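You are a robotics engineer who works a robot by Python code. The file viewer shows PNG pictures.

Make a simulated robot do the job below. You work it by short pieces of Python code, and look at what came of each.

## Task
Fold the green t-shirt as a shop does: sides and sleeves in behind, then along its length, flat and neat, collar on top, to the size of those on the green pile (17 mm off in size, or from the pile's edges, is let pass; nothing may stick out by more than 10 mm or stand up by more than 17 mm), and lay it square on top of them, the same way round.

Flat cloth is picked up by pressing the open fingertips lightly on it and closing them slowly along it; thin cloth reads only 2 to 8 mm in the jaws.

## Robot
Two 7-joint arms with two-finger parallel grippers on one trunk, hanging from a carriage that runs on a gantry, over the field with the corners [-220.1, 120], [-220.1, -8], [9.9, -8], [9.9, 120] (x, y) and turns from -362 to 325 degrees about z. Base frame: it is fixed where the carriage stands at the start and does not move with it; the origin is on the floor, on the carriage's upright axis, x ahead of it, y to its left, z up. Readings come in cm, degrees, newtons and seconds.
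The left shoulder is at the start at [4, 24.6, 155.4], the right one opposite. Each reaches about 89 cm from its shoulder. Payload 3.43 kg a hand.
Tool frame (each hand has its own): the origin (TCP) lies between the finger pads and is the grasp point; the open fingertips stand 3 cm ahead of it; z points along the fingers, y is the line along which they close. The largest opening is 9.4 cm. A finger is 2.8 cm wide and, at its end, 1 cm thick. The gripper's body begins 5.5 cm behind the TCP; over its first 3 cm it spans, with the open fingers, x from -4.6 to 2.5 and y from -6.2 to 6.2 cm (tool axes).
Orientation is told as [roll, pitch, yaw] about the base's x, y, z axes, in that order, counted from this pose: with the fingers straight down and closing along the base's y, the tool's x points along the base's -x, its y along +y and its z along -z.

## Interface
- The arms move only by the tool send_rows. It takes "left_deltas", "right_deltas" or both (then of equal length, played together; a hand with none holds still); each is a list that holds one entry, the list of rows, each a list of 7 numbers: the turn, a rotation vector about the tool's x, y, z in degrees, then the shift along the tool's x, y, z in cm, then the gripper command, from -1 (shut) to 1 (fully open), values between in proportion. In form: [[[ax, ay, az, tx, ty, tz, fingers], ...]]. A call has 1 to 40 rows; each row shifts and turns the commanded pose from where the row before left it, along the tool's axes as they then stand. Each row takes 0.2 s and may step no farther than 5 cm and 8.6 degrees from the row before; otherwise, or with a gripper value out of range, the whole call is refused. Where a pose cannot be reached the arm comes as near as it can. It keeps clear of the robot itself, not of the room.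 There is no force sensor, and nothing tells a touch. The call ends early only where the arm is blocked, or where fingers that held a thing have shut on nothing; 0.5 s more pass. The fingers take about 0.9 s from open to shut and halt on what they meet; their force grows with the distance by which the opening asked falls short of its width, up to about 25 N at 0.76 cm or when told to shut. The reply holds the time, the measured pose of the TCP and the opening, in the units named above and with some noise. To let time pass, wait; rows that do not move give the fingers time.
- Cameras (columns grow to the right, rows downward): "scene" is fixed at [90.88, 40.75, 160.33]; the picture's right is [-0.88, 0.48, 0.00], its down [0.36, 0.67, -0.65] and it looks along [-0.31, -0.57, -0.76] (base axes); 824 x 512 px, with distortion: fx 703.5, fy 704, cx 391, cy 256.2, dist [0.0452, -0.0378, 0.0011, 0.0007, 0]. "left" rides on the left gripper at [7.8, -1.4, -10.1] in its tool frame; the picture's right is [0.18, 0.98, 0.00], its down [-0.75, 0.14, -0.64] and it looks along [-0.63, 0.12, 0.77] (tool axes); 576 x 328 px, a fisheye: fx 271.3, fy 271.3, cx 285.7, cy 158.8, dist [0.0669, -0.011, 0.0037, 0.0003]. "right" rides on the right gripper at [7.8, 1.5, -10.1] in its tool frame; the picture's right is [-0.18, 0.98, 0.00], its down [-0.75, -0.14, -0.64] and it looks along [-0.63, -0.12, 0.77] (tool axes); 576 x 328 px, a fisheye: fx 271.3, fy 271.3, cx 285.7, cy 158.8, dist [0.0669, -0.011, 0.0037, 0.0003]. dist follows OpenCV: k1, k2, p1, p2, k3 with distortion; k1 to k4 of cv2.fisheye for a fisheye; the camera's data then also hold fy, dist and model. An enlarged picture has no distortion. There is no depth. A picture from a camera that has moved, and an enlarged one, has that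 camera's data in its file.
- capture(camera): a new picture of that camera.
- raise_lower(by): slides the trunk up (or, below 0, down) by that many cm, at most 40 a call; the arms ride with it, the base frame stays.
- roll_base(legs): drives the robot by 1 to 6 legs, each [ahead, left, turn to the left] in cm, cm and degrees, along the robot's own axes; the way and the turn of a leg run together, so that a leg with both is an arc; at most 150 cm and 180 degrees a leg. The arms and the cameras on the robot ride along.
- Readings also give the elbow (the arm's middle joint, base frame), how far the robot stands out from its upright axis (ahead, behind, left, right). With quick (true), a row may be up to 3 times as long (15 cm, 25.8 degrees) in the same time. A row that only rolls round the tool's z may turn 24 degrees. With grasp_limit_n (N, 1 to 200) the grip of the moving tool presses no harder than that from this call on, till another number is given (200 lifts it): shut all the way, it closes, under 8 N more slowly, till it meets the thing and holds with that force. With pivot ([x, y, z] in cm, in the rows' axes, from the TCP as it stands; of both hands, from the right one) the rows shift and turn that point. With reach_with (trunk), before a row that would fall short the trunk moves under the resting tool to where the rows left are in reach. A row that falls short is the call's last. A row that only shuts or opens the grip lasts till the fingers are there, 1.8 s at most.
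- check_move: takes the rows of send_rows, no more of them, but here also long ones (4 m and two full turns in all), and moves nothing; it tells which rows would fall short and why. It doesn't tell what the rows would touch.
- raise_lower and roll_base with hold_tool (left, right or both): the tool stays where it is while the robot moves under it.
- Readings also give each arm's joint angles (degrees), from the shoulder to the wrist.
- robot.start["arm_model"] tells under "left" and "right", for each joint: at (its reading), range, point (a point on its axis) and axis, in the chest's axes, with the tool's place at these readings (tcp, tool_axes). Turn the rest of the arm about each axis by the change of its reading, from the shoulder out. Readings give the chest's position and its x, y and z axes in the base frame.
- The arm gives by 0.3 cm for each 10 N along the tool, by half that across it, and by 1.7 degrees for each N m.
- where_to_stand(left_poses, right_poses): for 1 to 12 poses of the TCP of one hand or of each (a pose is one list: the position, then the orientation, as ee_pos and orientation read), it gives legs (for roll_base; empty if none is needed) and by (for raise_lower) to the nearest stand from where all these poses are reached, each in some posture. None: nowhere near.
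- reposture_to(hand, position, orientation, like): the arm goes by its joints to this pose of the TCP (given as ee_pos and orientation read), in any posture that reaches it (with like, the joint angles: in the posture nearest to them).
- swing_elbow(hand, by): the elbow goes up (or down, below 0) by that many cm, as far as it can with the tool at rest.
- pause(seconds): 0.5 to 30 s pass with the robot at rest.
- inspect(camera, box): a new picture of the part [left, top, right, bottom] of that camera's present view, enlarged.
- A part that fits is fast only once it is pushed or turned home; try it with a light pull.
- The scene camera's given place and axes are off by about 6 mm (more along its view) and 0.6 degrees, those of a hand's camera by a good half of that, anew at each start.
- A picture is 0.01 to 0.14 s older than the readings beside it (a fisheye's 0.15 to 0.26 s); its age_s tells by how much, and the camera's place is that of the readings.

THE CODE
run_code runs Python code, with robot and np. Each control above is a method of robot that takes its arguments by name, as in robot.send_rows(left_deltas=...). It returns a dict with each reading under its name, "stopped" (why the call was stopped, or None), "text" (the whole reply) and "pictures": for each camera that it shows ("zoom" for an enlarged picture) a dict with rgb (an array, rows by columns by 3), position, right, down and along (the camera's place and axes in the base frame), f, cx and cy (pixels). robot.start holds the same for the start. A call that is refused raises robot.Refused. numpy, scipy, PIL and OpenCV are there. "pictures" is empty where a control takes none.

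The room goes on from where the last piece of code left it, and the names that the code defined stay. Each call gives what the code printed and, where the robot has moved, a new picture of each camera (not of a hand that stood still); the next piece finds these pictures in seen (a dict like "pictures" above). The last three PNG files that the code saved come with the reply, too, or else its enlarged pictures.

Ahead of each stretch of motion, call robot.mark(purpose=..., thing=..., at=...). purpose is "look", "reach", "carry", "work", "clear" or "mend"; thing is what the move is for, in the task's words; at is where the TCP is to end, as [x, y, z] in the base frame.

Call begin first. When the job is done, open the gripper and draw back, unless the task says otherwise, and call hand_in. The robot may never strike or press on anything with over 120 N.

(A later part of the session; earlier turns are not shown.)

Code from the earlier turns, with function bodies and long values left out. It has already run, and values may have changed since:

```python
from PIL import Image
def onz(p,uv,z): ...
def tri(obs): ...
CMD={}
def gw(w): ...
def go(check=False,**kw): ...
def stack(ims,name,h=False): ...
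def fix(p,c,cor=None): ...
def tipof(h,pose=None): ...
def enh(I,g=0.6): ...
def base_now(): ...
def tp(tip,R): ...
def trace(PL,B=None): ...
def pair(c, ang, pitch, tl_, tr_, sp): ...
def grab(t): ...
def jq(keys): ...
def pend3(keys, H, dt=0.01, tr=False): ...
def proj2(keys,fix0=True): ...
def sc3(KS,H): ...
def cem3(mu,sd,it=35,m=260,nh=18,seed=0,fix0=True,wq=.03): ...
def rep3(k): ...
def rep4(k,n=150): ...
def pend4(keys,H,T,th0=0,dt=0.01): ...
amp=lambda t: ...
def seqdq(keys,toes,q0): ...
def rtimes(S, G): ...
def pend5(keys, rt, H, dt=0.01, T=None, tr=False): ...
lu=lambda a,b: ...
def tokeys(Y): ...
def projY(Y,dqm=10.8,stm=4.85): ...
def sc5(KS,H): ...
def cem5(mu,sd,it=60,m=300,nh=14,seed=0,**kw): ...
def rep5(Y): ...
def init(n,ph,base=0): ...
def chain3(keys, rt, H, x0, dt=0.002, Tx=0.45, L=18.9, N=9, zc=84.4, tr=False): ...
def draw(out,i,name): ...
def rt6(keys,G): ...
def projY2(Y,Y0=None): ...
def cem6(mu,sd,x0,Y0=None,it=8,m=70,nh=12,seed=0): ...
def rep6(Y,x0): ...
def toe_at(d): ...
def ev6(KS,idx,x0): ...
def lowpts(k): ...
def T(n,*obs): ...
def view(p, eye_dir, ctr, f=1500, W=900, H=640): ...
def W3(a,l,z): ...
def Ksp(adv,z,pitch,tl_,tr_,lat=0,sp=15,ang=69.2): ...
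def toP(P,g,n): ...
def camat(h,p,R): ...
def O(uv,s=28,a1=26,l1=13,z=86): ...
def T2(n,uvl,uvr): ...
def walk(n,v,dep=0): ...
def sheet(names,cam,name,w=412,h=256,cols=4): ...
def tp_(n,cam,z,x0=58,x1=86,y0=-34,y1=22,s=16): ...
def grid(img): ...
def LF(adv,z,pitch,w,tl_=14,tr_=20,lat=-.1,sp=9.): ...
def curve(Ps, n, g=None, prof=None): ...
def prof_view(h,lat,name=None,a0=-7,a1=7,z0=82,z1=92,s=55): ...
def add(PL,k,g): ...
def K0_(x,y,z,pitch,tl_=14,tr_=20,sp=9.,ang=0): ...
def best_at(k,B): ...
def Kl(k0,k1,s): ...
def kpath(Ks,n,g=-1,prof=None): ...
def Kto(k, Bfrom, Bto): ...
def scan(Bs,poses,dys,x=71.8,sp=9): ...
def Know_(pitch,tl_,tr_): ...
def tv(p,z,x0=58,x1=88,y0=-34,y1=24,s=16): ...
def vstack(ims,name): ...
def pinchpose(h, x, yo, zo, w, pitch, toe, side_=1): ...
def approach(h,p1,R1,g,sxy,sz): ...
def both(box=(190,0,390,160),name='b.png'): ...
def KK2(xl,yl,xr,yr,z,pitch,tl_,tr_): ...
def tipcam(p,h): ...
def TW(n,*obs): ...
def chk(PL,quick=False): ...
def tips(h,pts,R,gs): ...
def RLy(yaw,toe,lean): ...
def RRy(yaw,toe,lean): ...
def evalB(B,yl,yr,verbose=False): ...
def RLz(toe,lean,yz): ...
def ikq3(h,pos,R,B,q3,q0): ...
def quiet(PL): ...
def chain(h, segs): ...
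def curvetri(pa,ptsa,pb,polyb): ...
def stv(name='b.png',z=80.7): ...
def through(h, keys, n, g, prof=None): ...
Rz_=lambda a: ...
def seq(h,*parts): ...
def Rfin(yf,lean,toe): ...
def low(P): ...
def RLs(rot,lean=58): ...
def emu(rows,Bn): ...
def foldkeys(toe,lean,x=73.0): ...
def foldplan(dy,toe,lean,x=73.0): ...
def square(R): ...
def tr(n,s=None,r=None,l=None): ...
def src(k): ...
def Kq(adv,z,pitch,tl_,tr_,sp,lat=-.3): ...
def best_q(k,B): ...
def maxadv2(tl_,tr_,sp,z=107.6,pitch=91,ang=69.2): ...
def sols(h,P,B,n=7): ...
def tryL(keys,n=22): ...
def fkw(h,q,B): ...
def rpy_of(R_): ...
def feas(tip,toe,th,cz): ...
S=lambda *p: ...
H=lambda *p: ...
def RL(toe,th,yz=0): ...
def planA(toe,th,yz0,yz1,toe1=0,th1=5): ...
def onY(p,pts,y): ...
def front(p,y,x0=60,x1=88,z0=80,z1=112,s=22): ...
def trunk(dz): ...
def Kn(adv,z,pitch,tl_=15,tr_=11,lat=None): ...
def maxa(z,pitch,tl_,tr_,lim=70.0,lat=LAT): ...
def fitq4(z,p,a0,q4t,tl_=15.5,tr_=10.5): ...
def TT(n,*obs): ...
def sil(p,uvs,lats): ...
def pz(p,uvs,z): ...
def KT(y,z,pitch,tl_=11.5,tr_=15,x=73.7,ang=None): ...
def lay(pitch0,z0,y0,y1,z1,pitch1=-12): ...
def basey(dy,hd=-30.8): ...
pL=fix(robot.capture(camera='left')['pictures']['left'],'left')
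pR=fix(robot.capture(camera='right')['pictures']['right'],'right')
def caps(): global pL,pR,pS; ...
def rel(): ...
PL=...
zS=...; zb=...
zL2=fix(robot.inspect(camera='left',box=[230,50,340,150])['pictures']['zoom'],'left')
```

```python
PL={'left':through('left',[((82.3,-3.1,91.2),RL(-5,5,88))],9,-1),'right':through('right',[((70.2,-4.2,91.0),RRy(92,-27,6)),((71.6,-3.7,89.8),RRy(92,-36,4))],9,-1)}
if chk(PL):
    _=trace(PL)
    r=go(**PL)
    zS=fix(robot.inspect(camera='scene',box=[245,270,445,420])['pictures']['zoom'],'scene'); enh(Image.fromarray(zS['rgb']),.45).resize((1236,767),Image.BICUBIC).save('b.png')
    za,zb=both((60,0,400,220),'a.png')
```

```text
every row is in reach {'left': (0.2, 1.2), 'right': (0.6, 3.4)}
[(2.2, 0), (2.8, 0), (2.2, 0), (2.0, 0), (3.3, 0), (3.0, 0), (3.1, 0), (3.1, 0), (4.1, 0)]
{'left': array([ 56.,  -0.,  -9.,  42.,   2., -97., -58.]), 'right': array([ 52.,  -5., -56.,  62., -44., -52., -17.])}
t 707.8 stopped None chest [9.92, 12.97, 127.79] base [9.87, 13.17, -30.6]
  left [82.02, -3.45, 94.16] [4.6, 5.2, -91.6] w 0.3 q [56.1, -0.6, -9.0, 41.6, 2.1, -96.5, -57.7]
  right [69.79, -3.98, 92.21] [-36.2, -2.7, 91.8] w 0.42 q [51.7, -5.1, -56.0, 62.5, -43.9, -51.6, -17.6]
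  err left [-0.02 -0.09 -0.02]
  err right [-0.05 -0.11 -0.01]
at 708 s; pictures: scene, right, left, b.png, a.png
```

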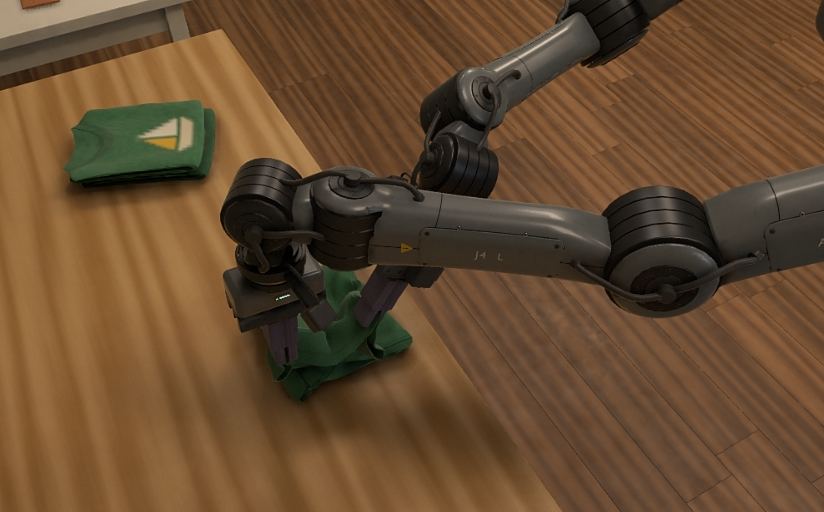

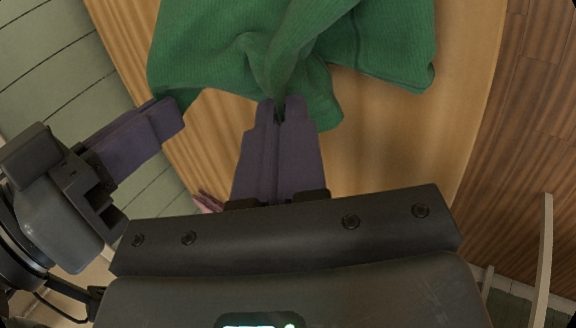

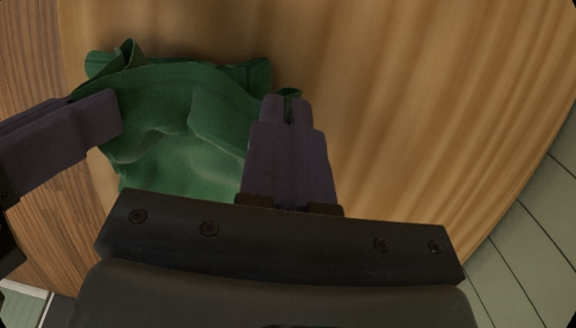

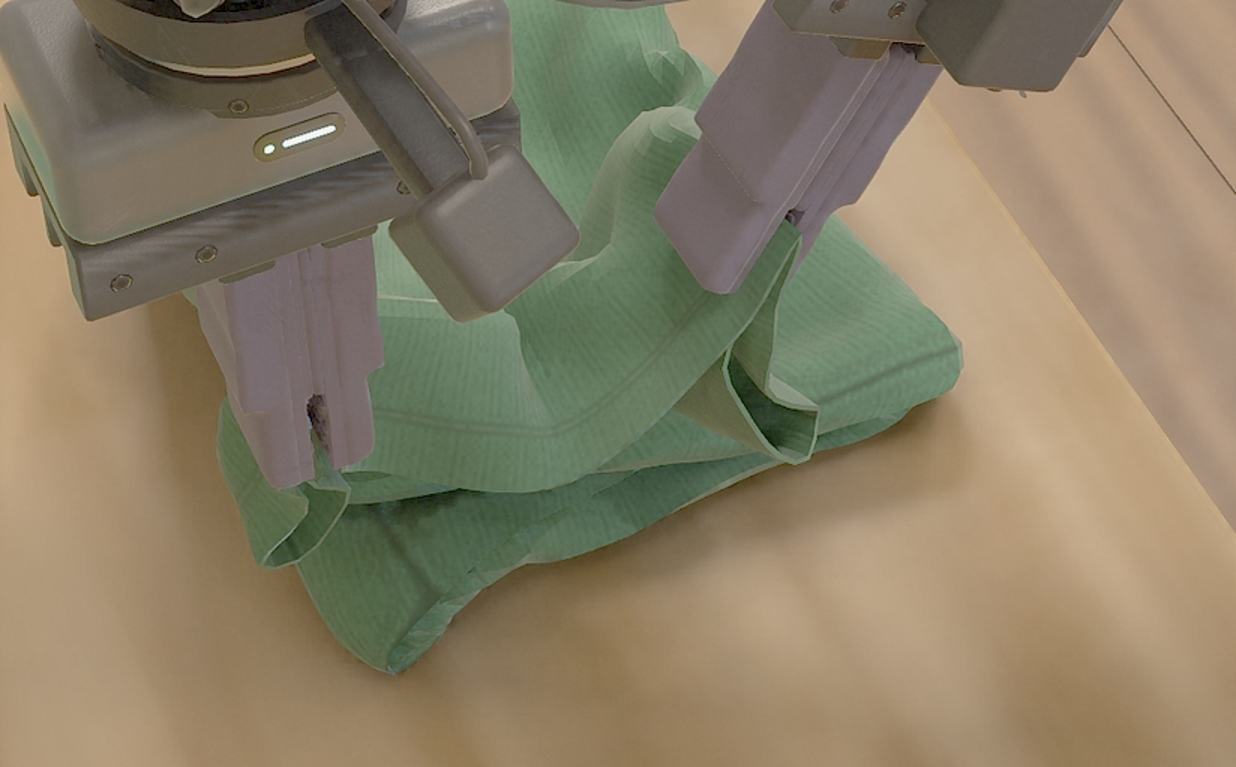

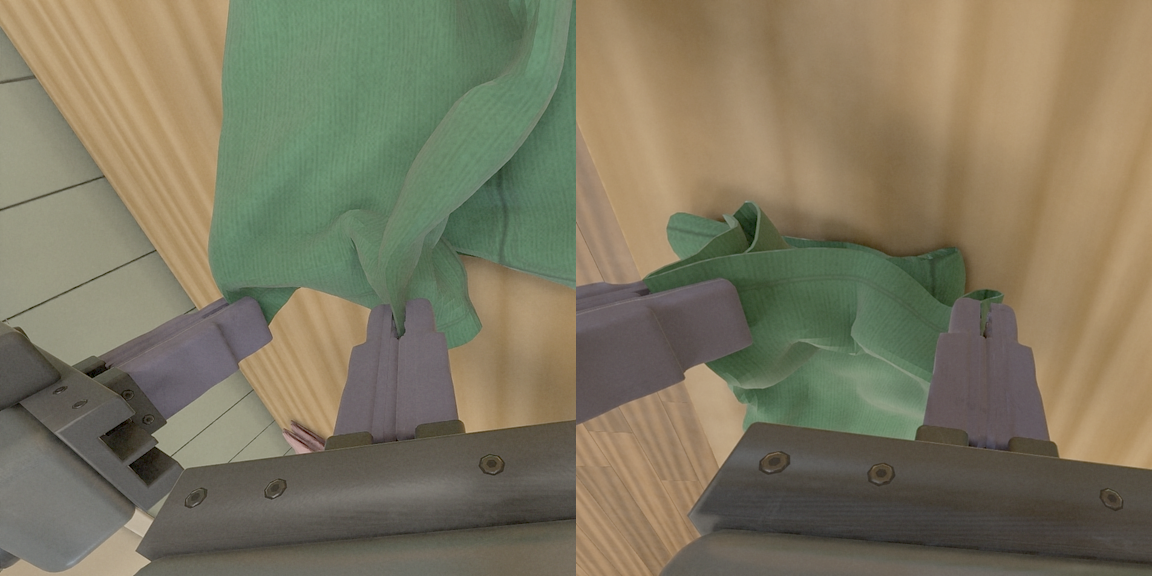

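```python
for nm,a,b in (('near corner',(752-576,202),(806,460)),('near outer',(742-576,205),(818,410)),('near apex',(646-576,280),(800,232)),('sag',(845-576,258),(545,489)),('far corner',(985-576,290),(275,567))):
    print(nm,tri([(zb,a),(zS,S(*b))]))
print(tri([(za,(478,338)),(zS,S(806,460))]),tri([(za,(466,256)),(zS,S(680,408))]))
```

```text
near corner (array([70.87, -0.82, 84.29]), [0.05, 0.05])
near outer (array([70.66, -0.91, 85.7 ]), [0.41, 0.41])
near apex (array([70.01, -2.44, 91.52]), [0.02, 0.02])
sag (array([76.49, -2.28, 86.28]), [0.73, 0.73])
far corner (array([83.48, -3.87, 84.99]), [0.14, 0.14])
(array([70.88, -0.21, 85.2 ]), [0.24, 0.24]) (array([72.4 , -4.14, 83.23]), [0.26, 0.26])
at 708 s; pictures: none, as the robot has not moved
```

```python
PL={'left':through('left',[((82.2,-3.0,91.0),RL(-4,5,88)),((80.5,-2.9,90.7),RL(2,4,88)),((77.0,-2.7,90.0),RL(12,3,88))],16,-1),
    'right':through('right',[((72.0,-3.2,88.5),RRy(92,-38,3)),((70.9,-2.6,86.7),RRy(92,-38,2)),((68.8,-2.1,85.0),RRy(92,-36,1)),((67.0,-1.8,84.1),RRy(92,-34,0))],16,-1)}
print([round(float(np.linalg.norm(tipof('left',a)-tipof('right',b))),1) for a,b in zip(PL['left'],PL['right'])])
if chk(PL):
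    _=trace(PL)
    r=go(**PL)
    zS=fix(robot.inspect(camera='scene',box=[245,270,445,420])['pictures']['zoom'],'scene'); enh(Image.fromarray(zS['rgb']),.45).resize((1236,767),Image.BICUBIC).save('b.png')
    za,zb=both((60,0,400,220),'a.png')
```

```text
[10.7, 10.4, 10.1, 9.8, 9.8, 9.9, 10.1, 10.3, 10.5, 10.7, 10.8, 11.0, 11.2, 11.4, 11.6, 11.6]
every row is in reach {'left': (0.4, 1.4), 'right': (0.7, 0.9)}
[(3.3, 0), (3.8, 0), (3.9, 0), (4.4, 0), (4.6, 0), (4.5, 0), (4.9, 0), (4.9, 0), (6.0, 0), (6.2, 0), (5.5, 0), (5.3, 0), (5.8, 0), (5.5, 0), (6.5, 0), (7.0, 0)]
{'left': array([  57.,   -3.,    2.,   38.,    2., -106.,  -61.]), 'right': array([ 46.,  -2., -64.,  68., -39., -56., -17.])}
t 711.7 stopped None chest [9.93, 12.96, 127.79] base [9.87, 13.17, -30.6]
  left [77.64, -3.0, 92.93] [-11.8, 2.7, -92.0] w 0.3 q [56.7, -3.3, 1.8, 37.8, 1.4, -106.0, -60.4]
  right [65.33, -1.94, 86.56] [-34.3, 1.2, 91.8] w 0.42 q [46.3, -2.1, -64.1, 68.7, -38.1, -55.8, -17.3]
  err left [ 0.02 -0.15 -0.  ]
  err right [ 0.01 -0.14 -0.03]
at 712 s; pictures: scene, right, left, b.png, a.png
```

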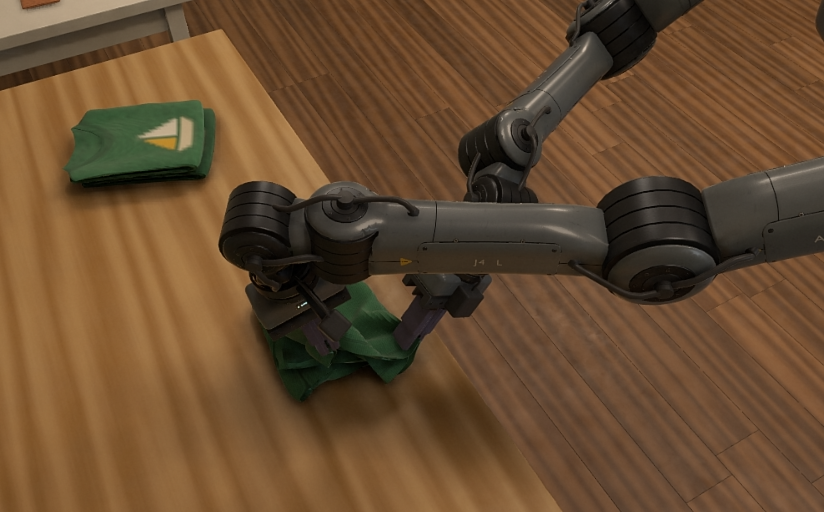

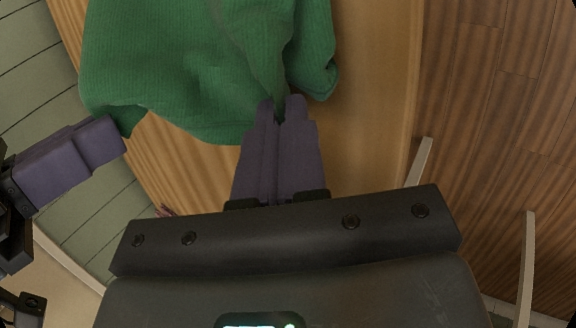

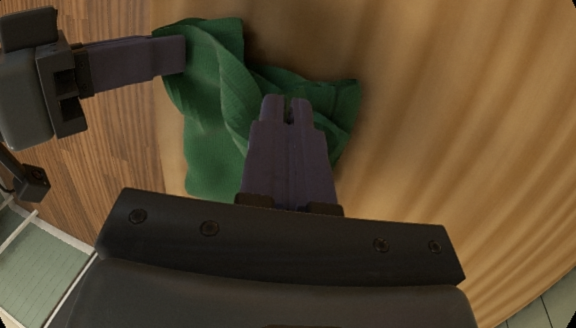

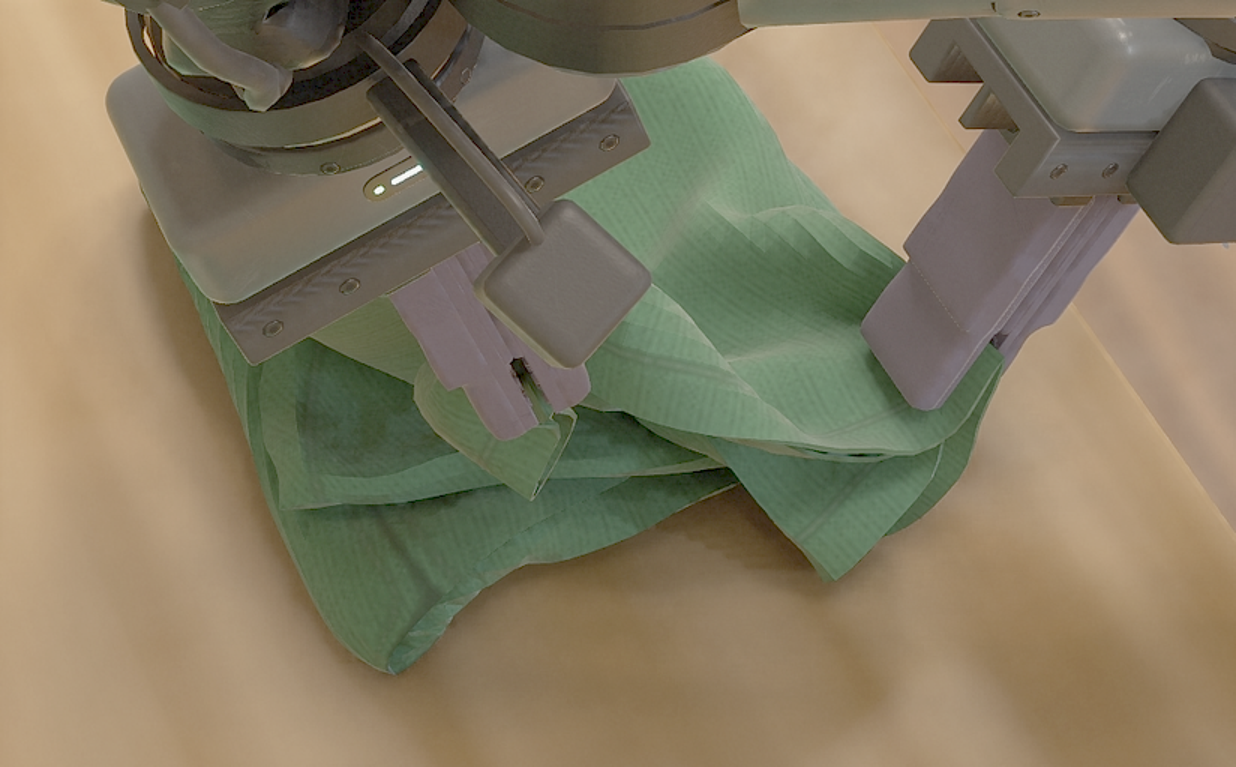

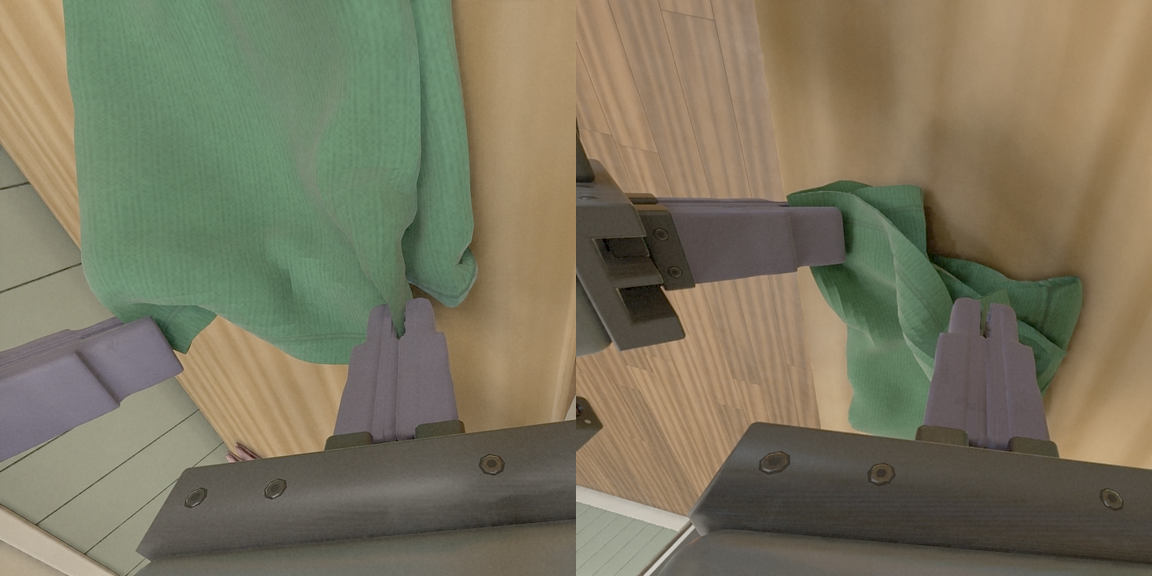

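```python
for nm,a,b in (('near corner',(920-576,187),(831,580)),('near apex',(788-576,198),(1002,358)),('edge at end',(928-576,253),(735,478)),('far corner',(998-576,305),(535,498)),('far sh',(1080-576,280),(392,672))):
    print(nm,tri([(zb,a),(zS,S(*b))]))
print(tri([(za,(187,353)),(zS,S(572,412))]))
```

```text
near corner (array([70.95,  0.57, 80.66]), [0.02, 0.02])
near apex (array([65.47, -0.48, 85.43]), [0.03, 0.03])
edge at end (array([71.69, -3.27, 80.61]), [0.04, 0.04])
far corner (array([76.84, -5.15, 81.28]), [0.4, 0.4])
far sh (array([81.82, -2.55, 80.78]), [0.2, 0.2])
(array([76.59, -1.66, 89.95]), [0.16, 0.16])
at 712 s; pictures: none, as the robot has not moved
```

```python
PL={'left':through('left',[((75.4,-2.4,88.9),RL(14,2,88)),((75.9,-1.9,87.1),RL(13,1,88)),((78.4,-1.3,85.1),RL(8,0,88)),((81.0,-0.9,84.1),RL(2,0,88)),((82.2,-0.8,83.8),RL(-1,0,88))],20,-1),
    'right':through('right',[((67.3,-1.8,84.0),RRy(92,-32,0))],20,-1)}
print([round(float(np.linalg.norm(tipof('left',a)-tipof('right',b))),1) for a,b in zip(PL['left'],PL['right'])])
if chk(PL):
    _=trace(PL)
    r=go(**PL)
    zS=fix(robot.inspect(camera='scene',box=[235,270,445,430])['pictures']['zoom'],'scene'); enh(Image.fromarray(zS['rgb']),.45).resize((1236,767),Image.BICUBIC).save('b.png')
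    za,zb=both((60,0,400,220),'a.png')
```

```text
[11.4, 10.9, 10.2, 9.7, 9.3, 9.2, 9.3, 9.6, 9.9, 10.3, 10.8, 11.3, 11.8, 12.3, 12.8, 13.3, 13.9, 14.4, 14.8, 14.9]
every row is in reach {'left': (0.7, 1.4), 'right': (0.0, 0.1)}
[(6.7, 0), (5.0, 0), (4.9, 0), (4.6, 0), (4.2, 0), (4.1, 0), (5.2, 0), (5.1, 0), (4.6, 0), (5.4, 0), (5.3, 0), (4.2, 0), (4.4, 0), (5.1, 0), (5.0, 0), (5.1, 0), (5.8, 0), (5.6, 0), (6.0, 0), (5.8, 0)]
{'left': array([ 53.,   0.,  -1.,  36.,   2., -88., -63.]), 'right': array([ 47.,  -4., -62.,  65., -41., -56., -17.])}
t 716.1 stopped None chest [9.93, 12.97, 127.79] base [9.87, 13.17, -30.6]
  left [82.18, -0.89, 86.77] [0.6, 0.1, -91.7] w 0.3 q [53.4, 0.2, -0.3, 34.8, -0.1, -87.6, -61.1]
  right [65.69, -1.92, 86.6] [-32.0, 0.9, 91.7] w 0.42 q [46.7, -4.2, -61.5, 65.5, -41.4, -56.4, -17.2]
  err left [ 0.03 -0.09 -0.03]
  err right [-0.02 -0.12  0.06]
at 716 s; pictures: scene, right, left, b.png, a.png
```

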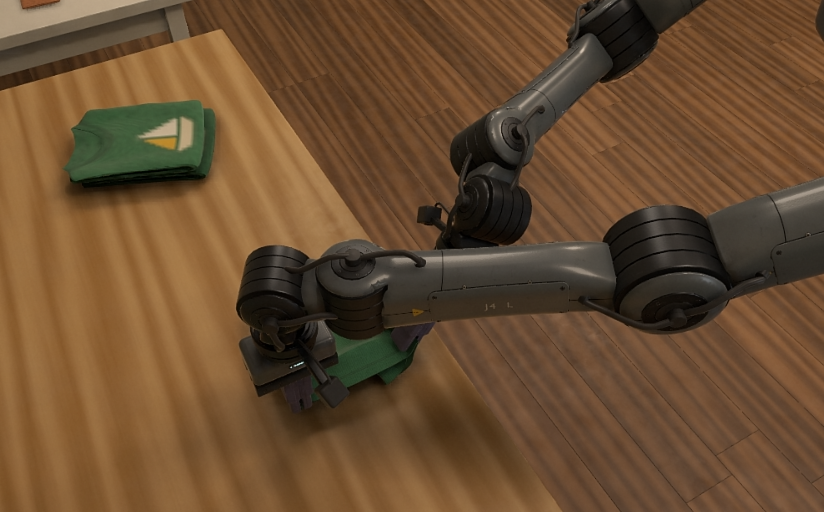

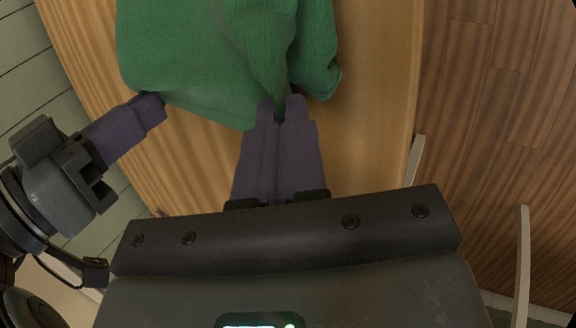

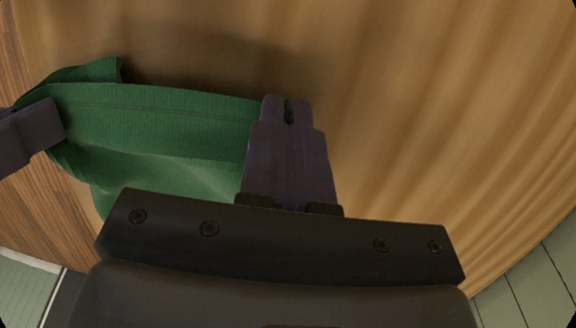

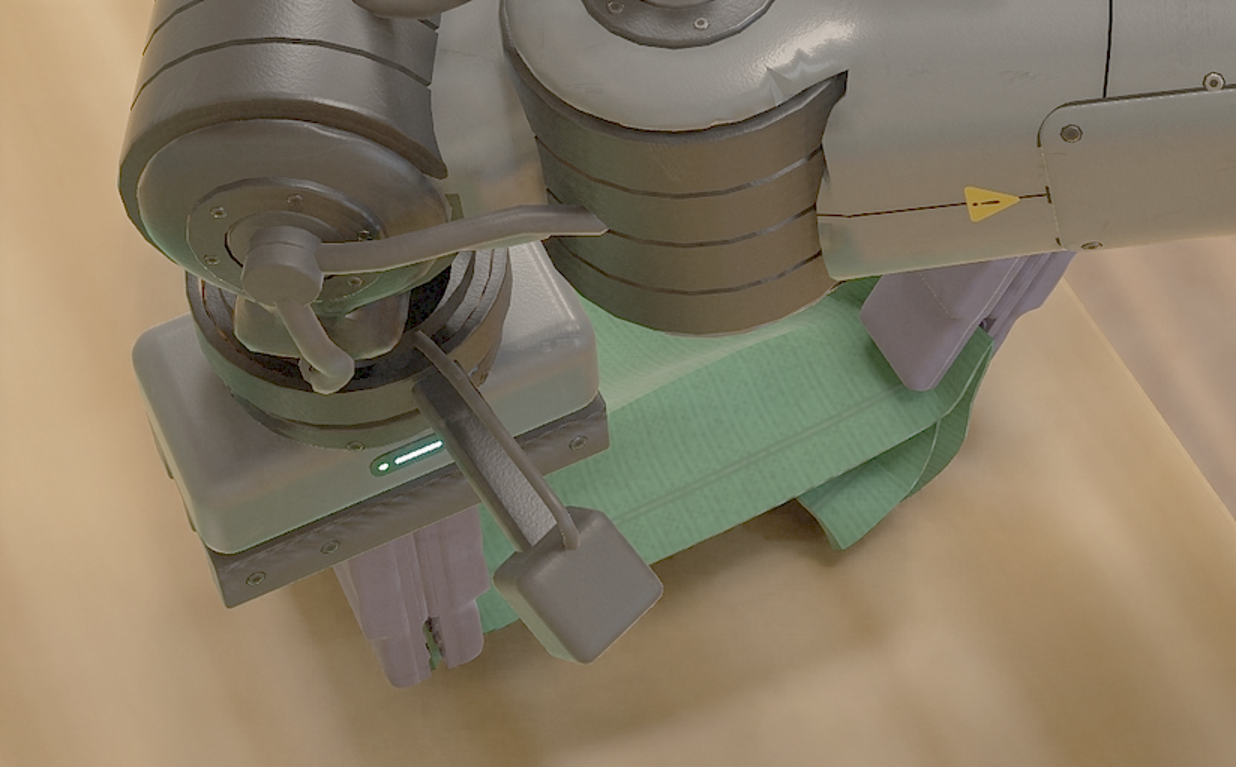

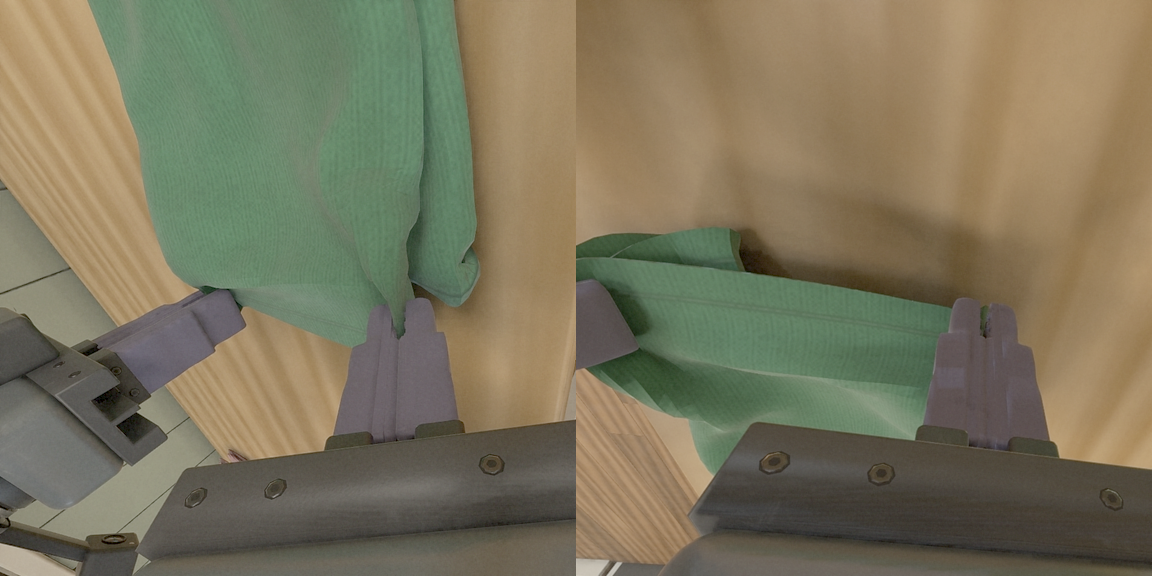

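```python
B=base_now(); Pp=pair(*K0_(74.1,B[1]-11.8,91.3,-12,12,16,9.5,0))
RLh=RL(-1,0,88); RRh=RRy(92,-32,0); t1=np.array((82.25,0.0,83.1)); t2=np.array((67.3,-1.0,83.4))
rowsL=seq('left',lambda:through('left',[(t1,RLh)],4,-1),lambda:[tp(t1+d,RLh)+(gw(w),) for d,w in (([0.1,0,0],1.2),([.3,0,.2],1.8),([.8,0,.6],2.6),([1.2,0,1.3],3.0),([1.3,0,2.4],3.0))],
   lambda:through('left',[((82.5,0.3,88.5),RL(1,2,78)),((80.3,0.8,90.8),RL(6,6,45)),(Pp['left'][0]+3*Pp['left'][1][:,2],Pp['left'][1])],17,gw(4.5)))
rowsR=seq('right',lambda:through('right',[(t2,RRh)],4,-1),lambda:[tp(t2+d,RRh)+(gw(w),) for d,w in (([-.05,0,0.1],1.2),([-.2,0,.35],1.8),([-.7,0,.8],2.5),([-1.4,0,1.5],2.8),([-2.0,0,2.6],2.8))],
   lambda:through('right',[((65.5,-0.5,88.7),RRy(80,-26,2)),((67.6,0.5,90.8),RRy(45,-19,6)),(Pp['right'][0]+3*Pp['right'][1][:,2],Pp['right'][1])],17,gw(4.5)))
PL={'left':rowsL,'right':rowsR}
ok=chk(PL); _=trace(PL)
```

```text
every row is in reach {'left': (1.1, 8.1), 'right': (1.3, 8.2)}
[(6.0, 0), (5.5, 0), (5.9, 0), (5.9, 0), (5.4, 0), (5.7, 0), (6.3, 0), (6.9, 0), (6.5, 0), (6.3, 0), (6.2, 0), (5.6, 0), (4.8, 0), (4.7, 0), (4.1, 0), (3.7, 0), (3.6, 0), (3.7, 0), (3.5, 0), (3.7, 0), (3.6, 0), (3.6, 0), (3.5, 0), (4.3, 0), (4.4, 0), (4.5, 0)]
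{'left': array([  68.,    2.,    3.,   19.,  -28., -104., -122.]), 'right': array([ 59., -22., -32.,  35., -65., -60.,  74.])}
at 716 s; pictures: scene
```

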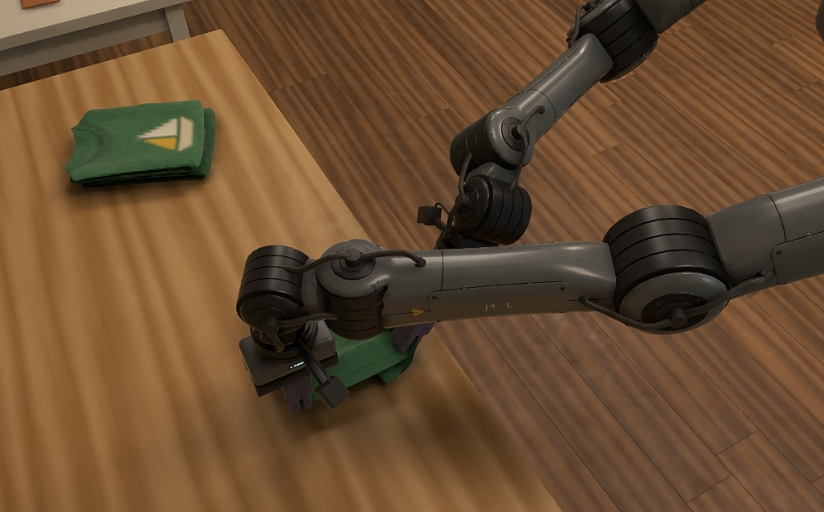

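```python
robot.mark(purpose='clear',thing='hem of the green t-shirt',at=[79.5,0.6,94.2])
r=go(**PL)
caps()
zS=fix(robot.inspect(camera='scene',box=[235,250,455,430])['pictures']['zoom'],'scene'); enh(Image.fromarray(zS['rgb']),.45).resize((1236,767),Image.BICUBIC).save('b.png')
stack([tv(pL,82,60,88,-24,6,22),tv(pR,82,60,88,-24,6,22)],'a.png',True)
```

```text
t 723.2 stopped None chest [9.91, 12.95, 127.73] base [9.87, 13.17, -30.6]
  left [79.45, 0.44, 94.18] [-12.1, -11.6, -177.5] w 4.5 q [68.1, 1.7, 2.9, 17.5, -29.6, -103.5, -120.7]
  right [68.5, 0.51, 94.16] [12.5, -15.6, -3.5] w 4.53 q [72.9, -20.1, -66.1, 29.8, -69.3, -25.0, 97.4]
  err left [-0.02 -0.12  0.01]
  err right [-0.02 -0.06  0.04]
at 723 s; pictures: scene, right, left, b.png, a.png
```

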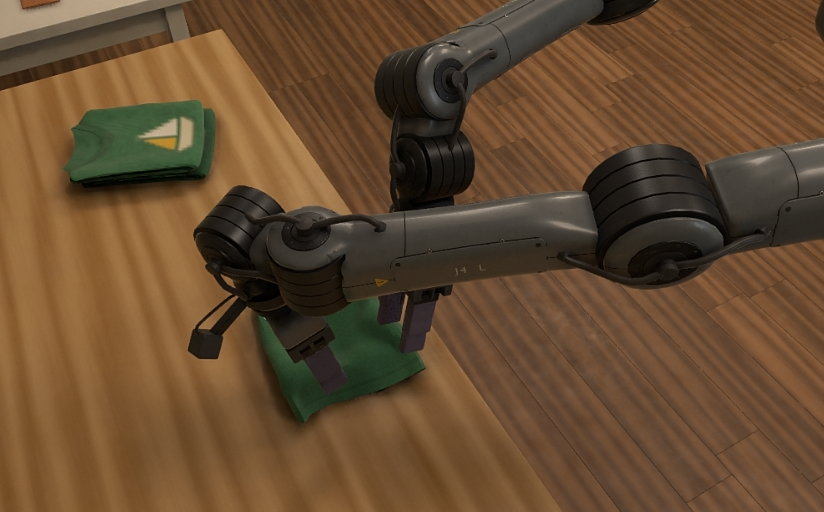

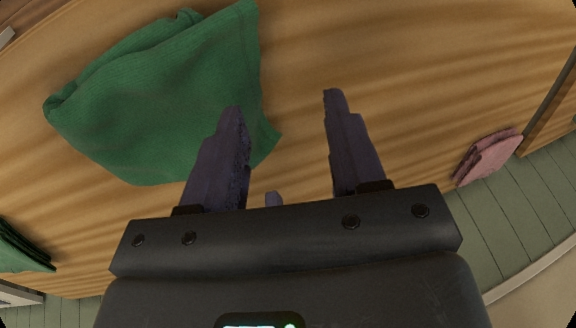

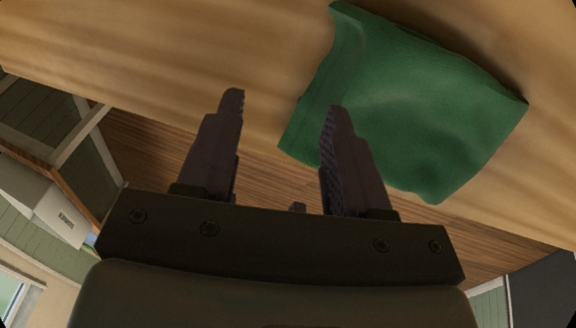

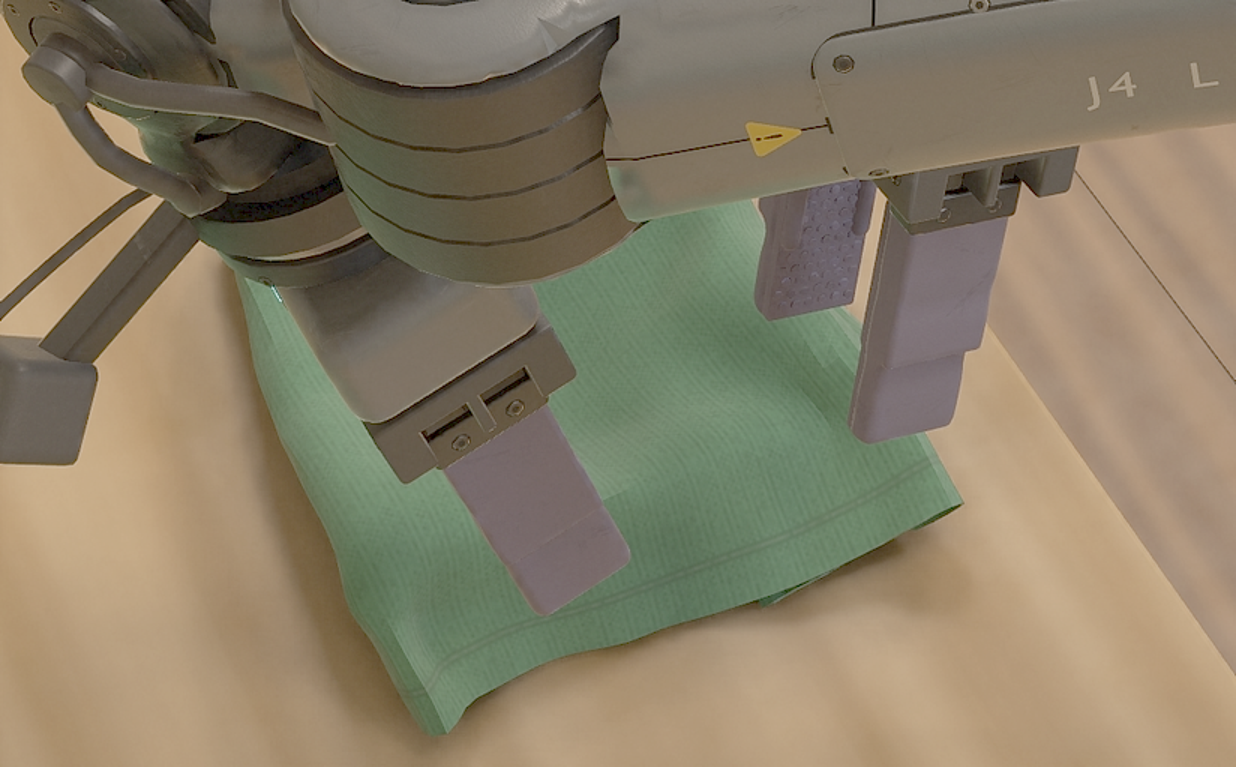

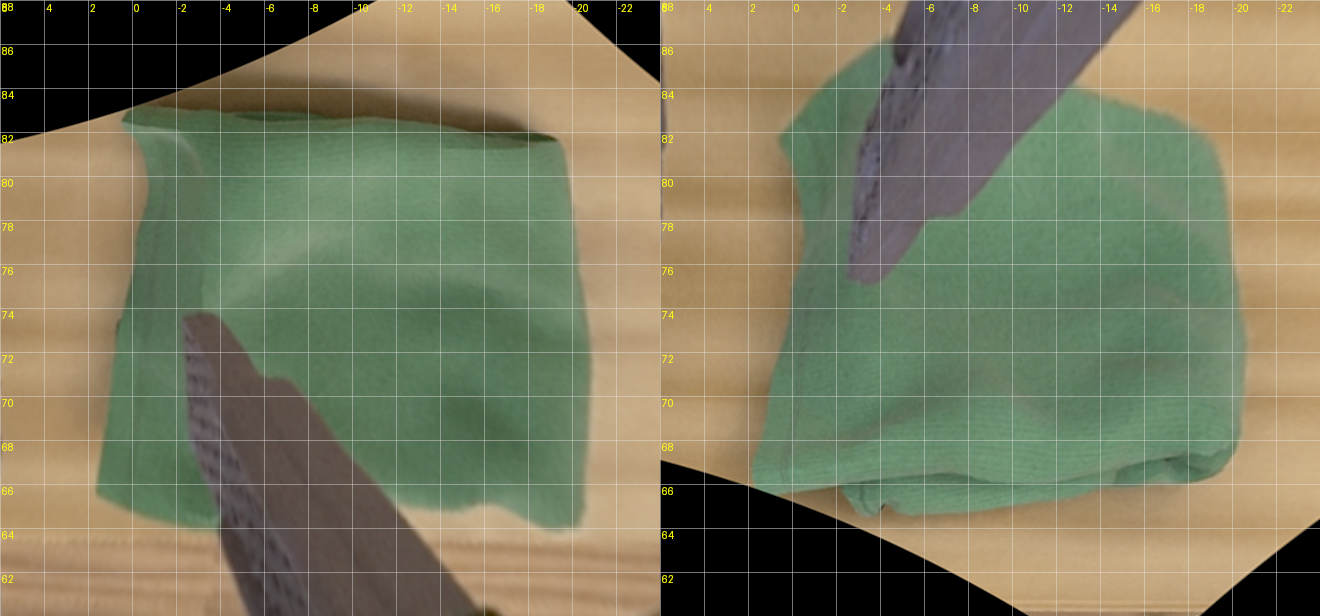

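```python
zl=fix(robot.inspect(camera='left',box=[265,0,545,215])['pictures']['zoom'],'left'); enh(Image.fromarray(zl['rgb']),.45).resize((1152,1152),Image.BICUBIC).save('a.png')
zr2=fix(robot.inspect(camera='right',box=[30,0,300,200])['pictures']['zoom'],'right'); enh(Image.fromarray(zr2['rgb']),.45).resize((1152,1152),Image.BICUBIC).save('b.png')
HV={'pL':pL,'pR':pR,'zl':zl,'zr':zr2,'zS':zS}
print(pL['position'],pR['position'])
```

```text
[ 89.13564619  -0.17118221 102.67861527] [ 57.92000725   0.34385648 102.40076775]
at 723 s; pictures: a.png, b.png
```

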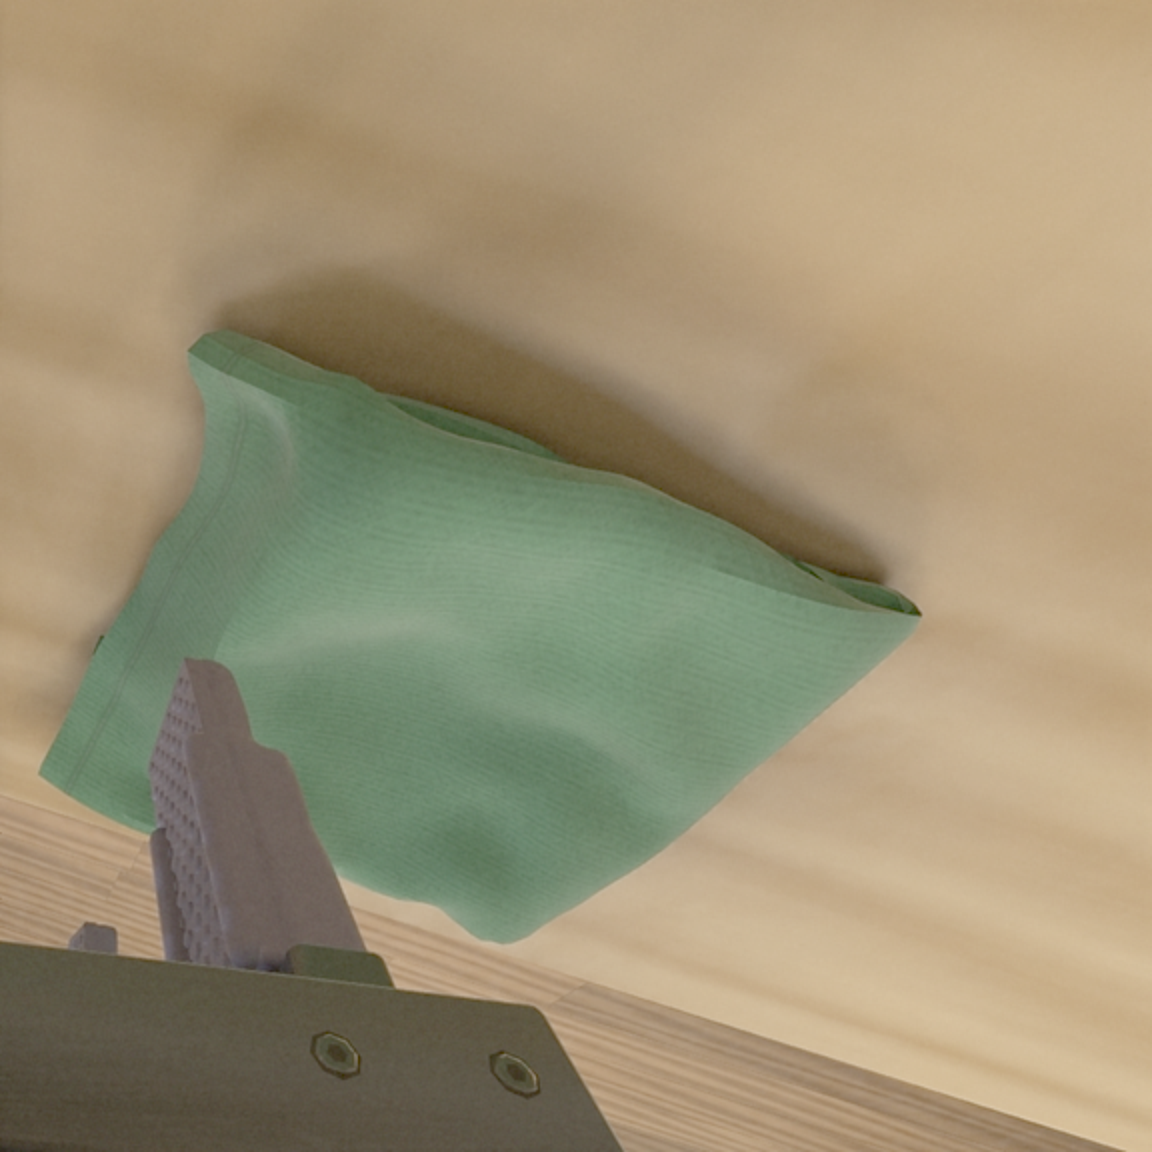

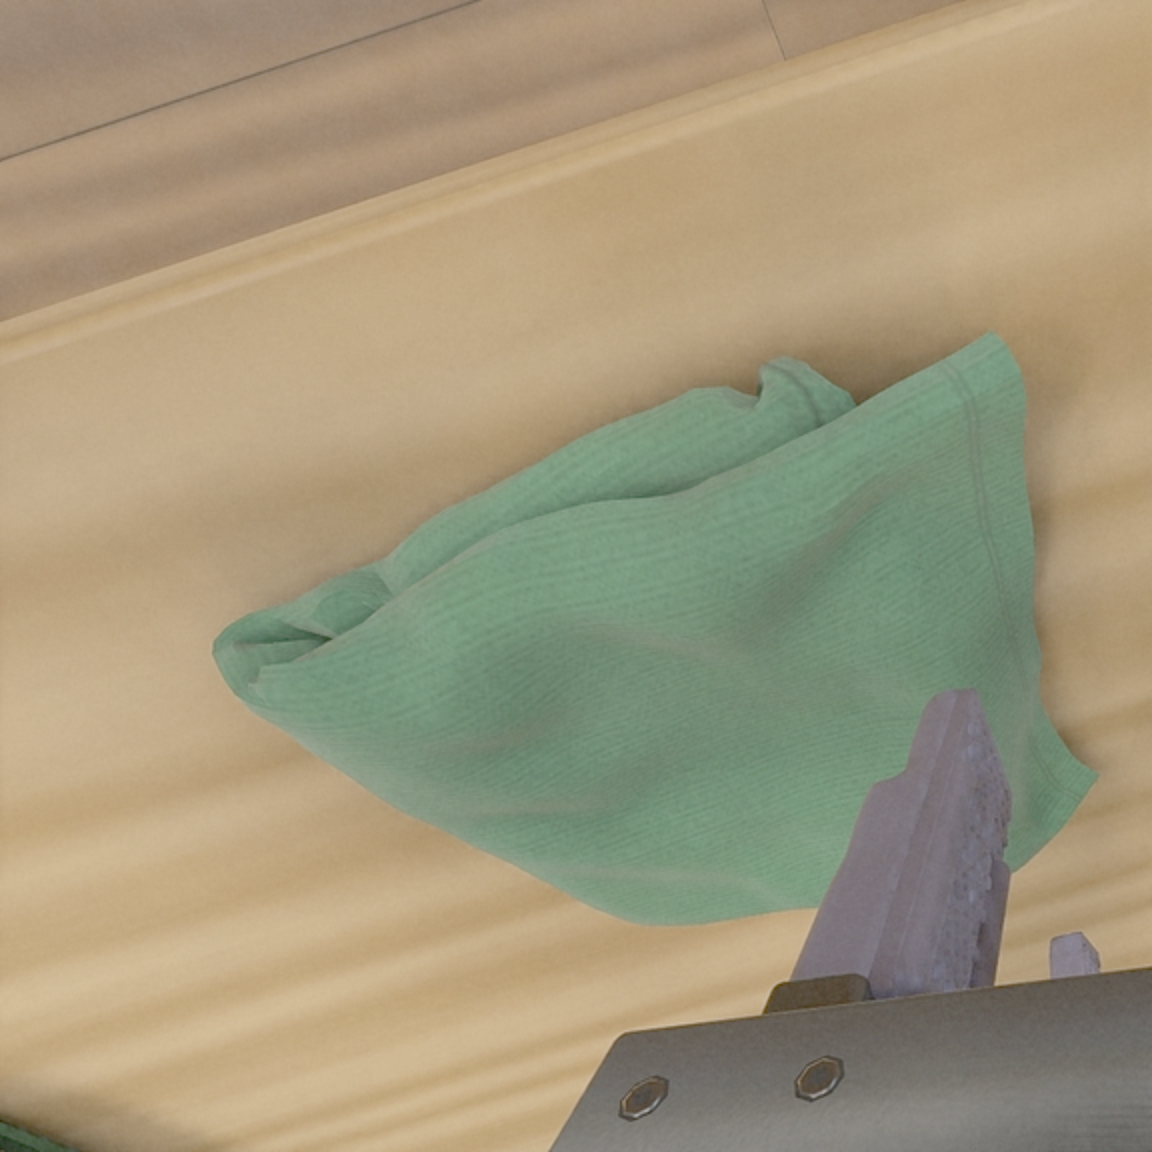

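```python
print('near hem',tri([(zl,H(40,771)),(zr2,H(992,331)),(zS,S(962,503))]))
print('far hem',tri([(zl,H(188,350)),(zr2,H(1098,775))]), tri([(zl,H(188,350)),(zS,S(450,728))]))
print('nose far',tri([(zl,H(921,615)),(zr2,H(625,920))]))
print('nose near',tri([(zl,H(520,938)),(zr2,H(247,702))]))
print('hem edge:')
curvetri(zr2,[H(1026,400),H(1030,520),H(1034,610),H(1040,680),H(1062,740)],zS,[S(*p) for p in [(962,503),(900,535),(830,570),(760,600),(690,620),(630,642),(560,656),(520,675),(470,705),(450,728)]])
print('near shoulder on z 81/82',onz(zr2,H(790,358),81),onz(zr2,H(790,358),82),onz(zr2,H(700,388),81),onz(zr2,H(700,388),82))
print('near edge on 81',[onz(zr2,H(*p),81)[0].round(1) for p in ((600,430),(500,485),(420,530),(330,578),(240,617),(213,652))])
print('far edge on 81/82.5',[(onz(zl,H(*p),81)[0].round(1),onz(zl,H(*p),82.5)[0].round(1)) for p in ((225,331),(350,377),(450,410),(540,445),(620,474),(720,522),(800,560),(885,585))])
```

```text
near hem (array([65.57,  1.51, 81.76]), [0.12, 0.08, 0.16])
far hem (array([82.35,  0.55, 81.57]), [0.1, 0.1]) (array([82.26,  0.48, 81.07]), [0.07, 0.07])
nose far (array([ 81.5 , -19.73,  81.67]), [0.02, 0.02])
nose near (array([ 67.11, -18.44,  84.  ]), [0.12, 0.12])
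hem edge:
[513. 200.] [67.05  1.8  82.14] [0.01, 0.01] [619. 347.]
[515. 260.] [71.06  1.05 80.65] [0.01, 0.01] [533. 389.]
[517. 305.] [74.55  0.31 80.2 ] [0.01, 0.01] [457. 414.]
[520. 340.] [77.72 -0.33 80.11] [0.01, 0.01] [388. 434.]
[531. 370.] [81.01 -0.31 80.3 ] [0.0, 0.0] [321. 465.]
near shoulder on z 81/82 [[64.96271514 -3.31005708 81.        ]] [[64.63362845 -3.13931958 82.        ]] [[64.95495793 -5.5760831  81.        ]] [[64.62623371 -5.29946034 82.        ]]
near edge on 81 [array([65.1, -8.2, 81. ]), array([ 65.5, -11.1,  81. ]), array([ 65.9, -13.6,  81. ]), array([ 66.3, -16.4,  81. ]), array([ 66.5, -19. ,  81. ]), array([ 67.1, -20.5,  81. ])]
far edge on 81/82.5 [(array([82.8, -0.3, 81. ]), array([83.3, -0.3, 82.5])), (array([82.7, -3.7, 81. ]), array([83.1, -3.5, 82.5])), (array([82.6, -6.4, 81. ]), array([83.1, -6. , 82.5])), (array([82.4, -8.9, 81. ]), array([82.9, -8.3, 82.5])), (array([ 82.3, -11.1,  81. ]), array([ 82.8, -10.4,  82.5])), (array([ 82. , -14.2,  81. ]), array([ 82.5, -13.2,  82.5])), (array([ 81.7, -16.6,  81. ]), array([ 82.2, -15.5,  82.5])), (array([ 81.7, -18.9,  81. ]), array([ 82.2, -17.6,  82.5]))]
at 723 s; pictures: none, as the robot has not moved
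```

```python
robot.mark(purpose='reach',thing='fold of the green t-shirt',at=[79.4,-18.6,83.8])
B=base_now(); r=basey(-17.9-float(tipof('left')[1]),-30.6); print(r['left_joint angles'],r['right_joint angles'])
caps()
stack([tv(pL,81.3,60,88,-26,6,22),tv(pR,81.3,60,88,-26,6,22)],'a.png',True)
zS=fix(robot.inspect(camera='scene',box=[235,250,455,430])['pictures']['zoom'],'scene'); enh(Image.fromarray(zS['rgb']),.45).resize((1236,767),Image.BICUBIC).save('b.png')
```

```text
base None (9.87, -6.28, -30.6, 127.73) [ 78.8 -18.   91.3] [ 69.3 -18.1  91.4]
[68.1, 1.8, 2.9, 17.6, -29.6, -103.5, -120.5] [73.0, -20.1, -66.2, 29.8, -69.3, -25.0, 97.3]
at 725 s; pictures: scene, right, left, a.png, b.png
```

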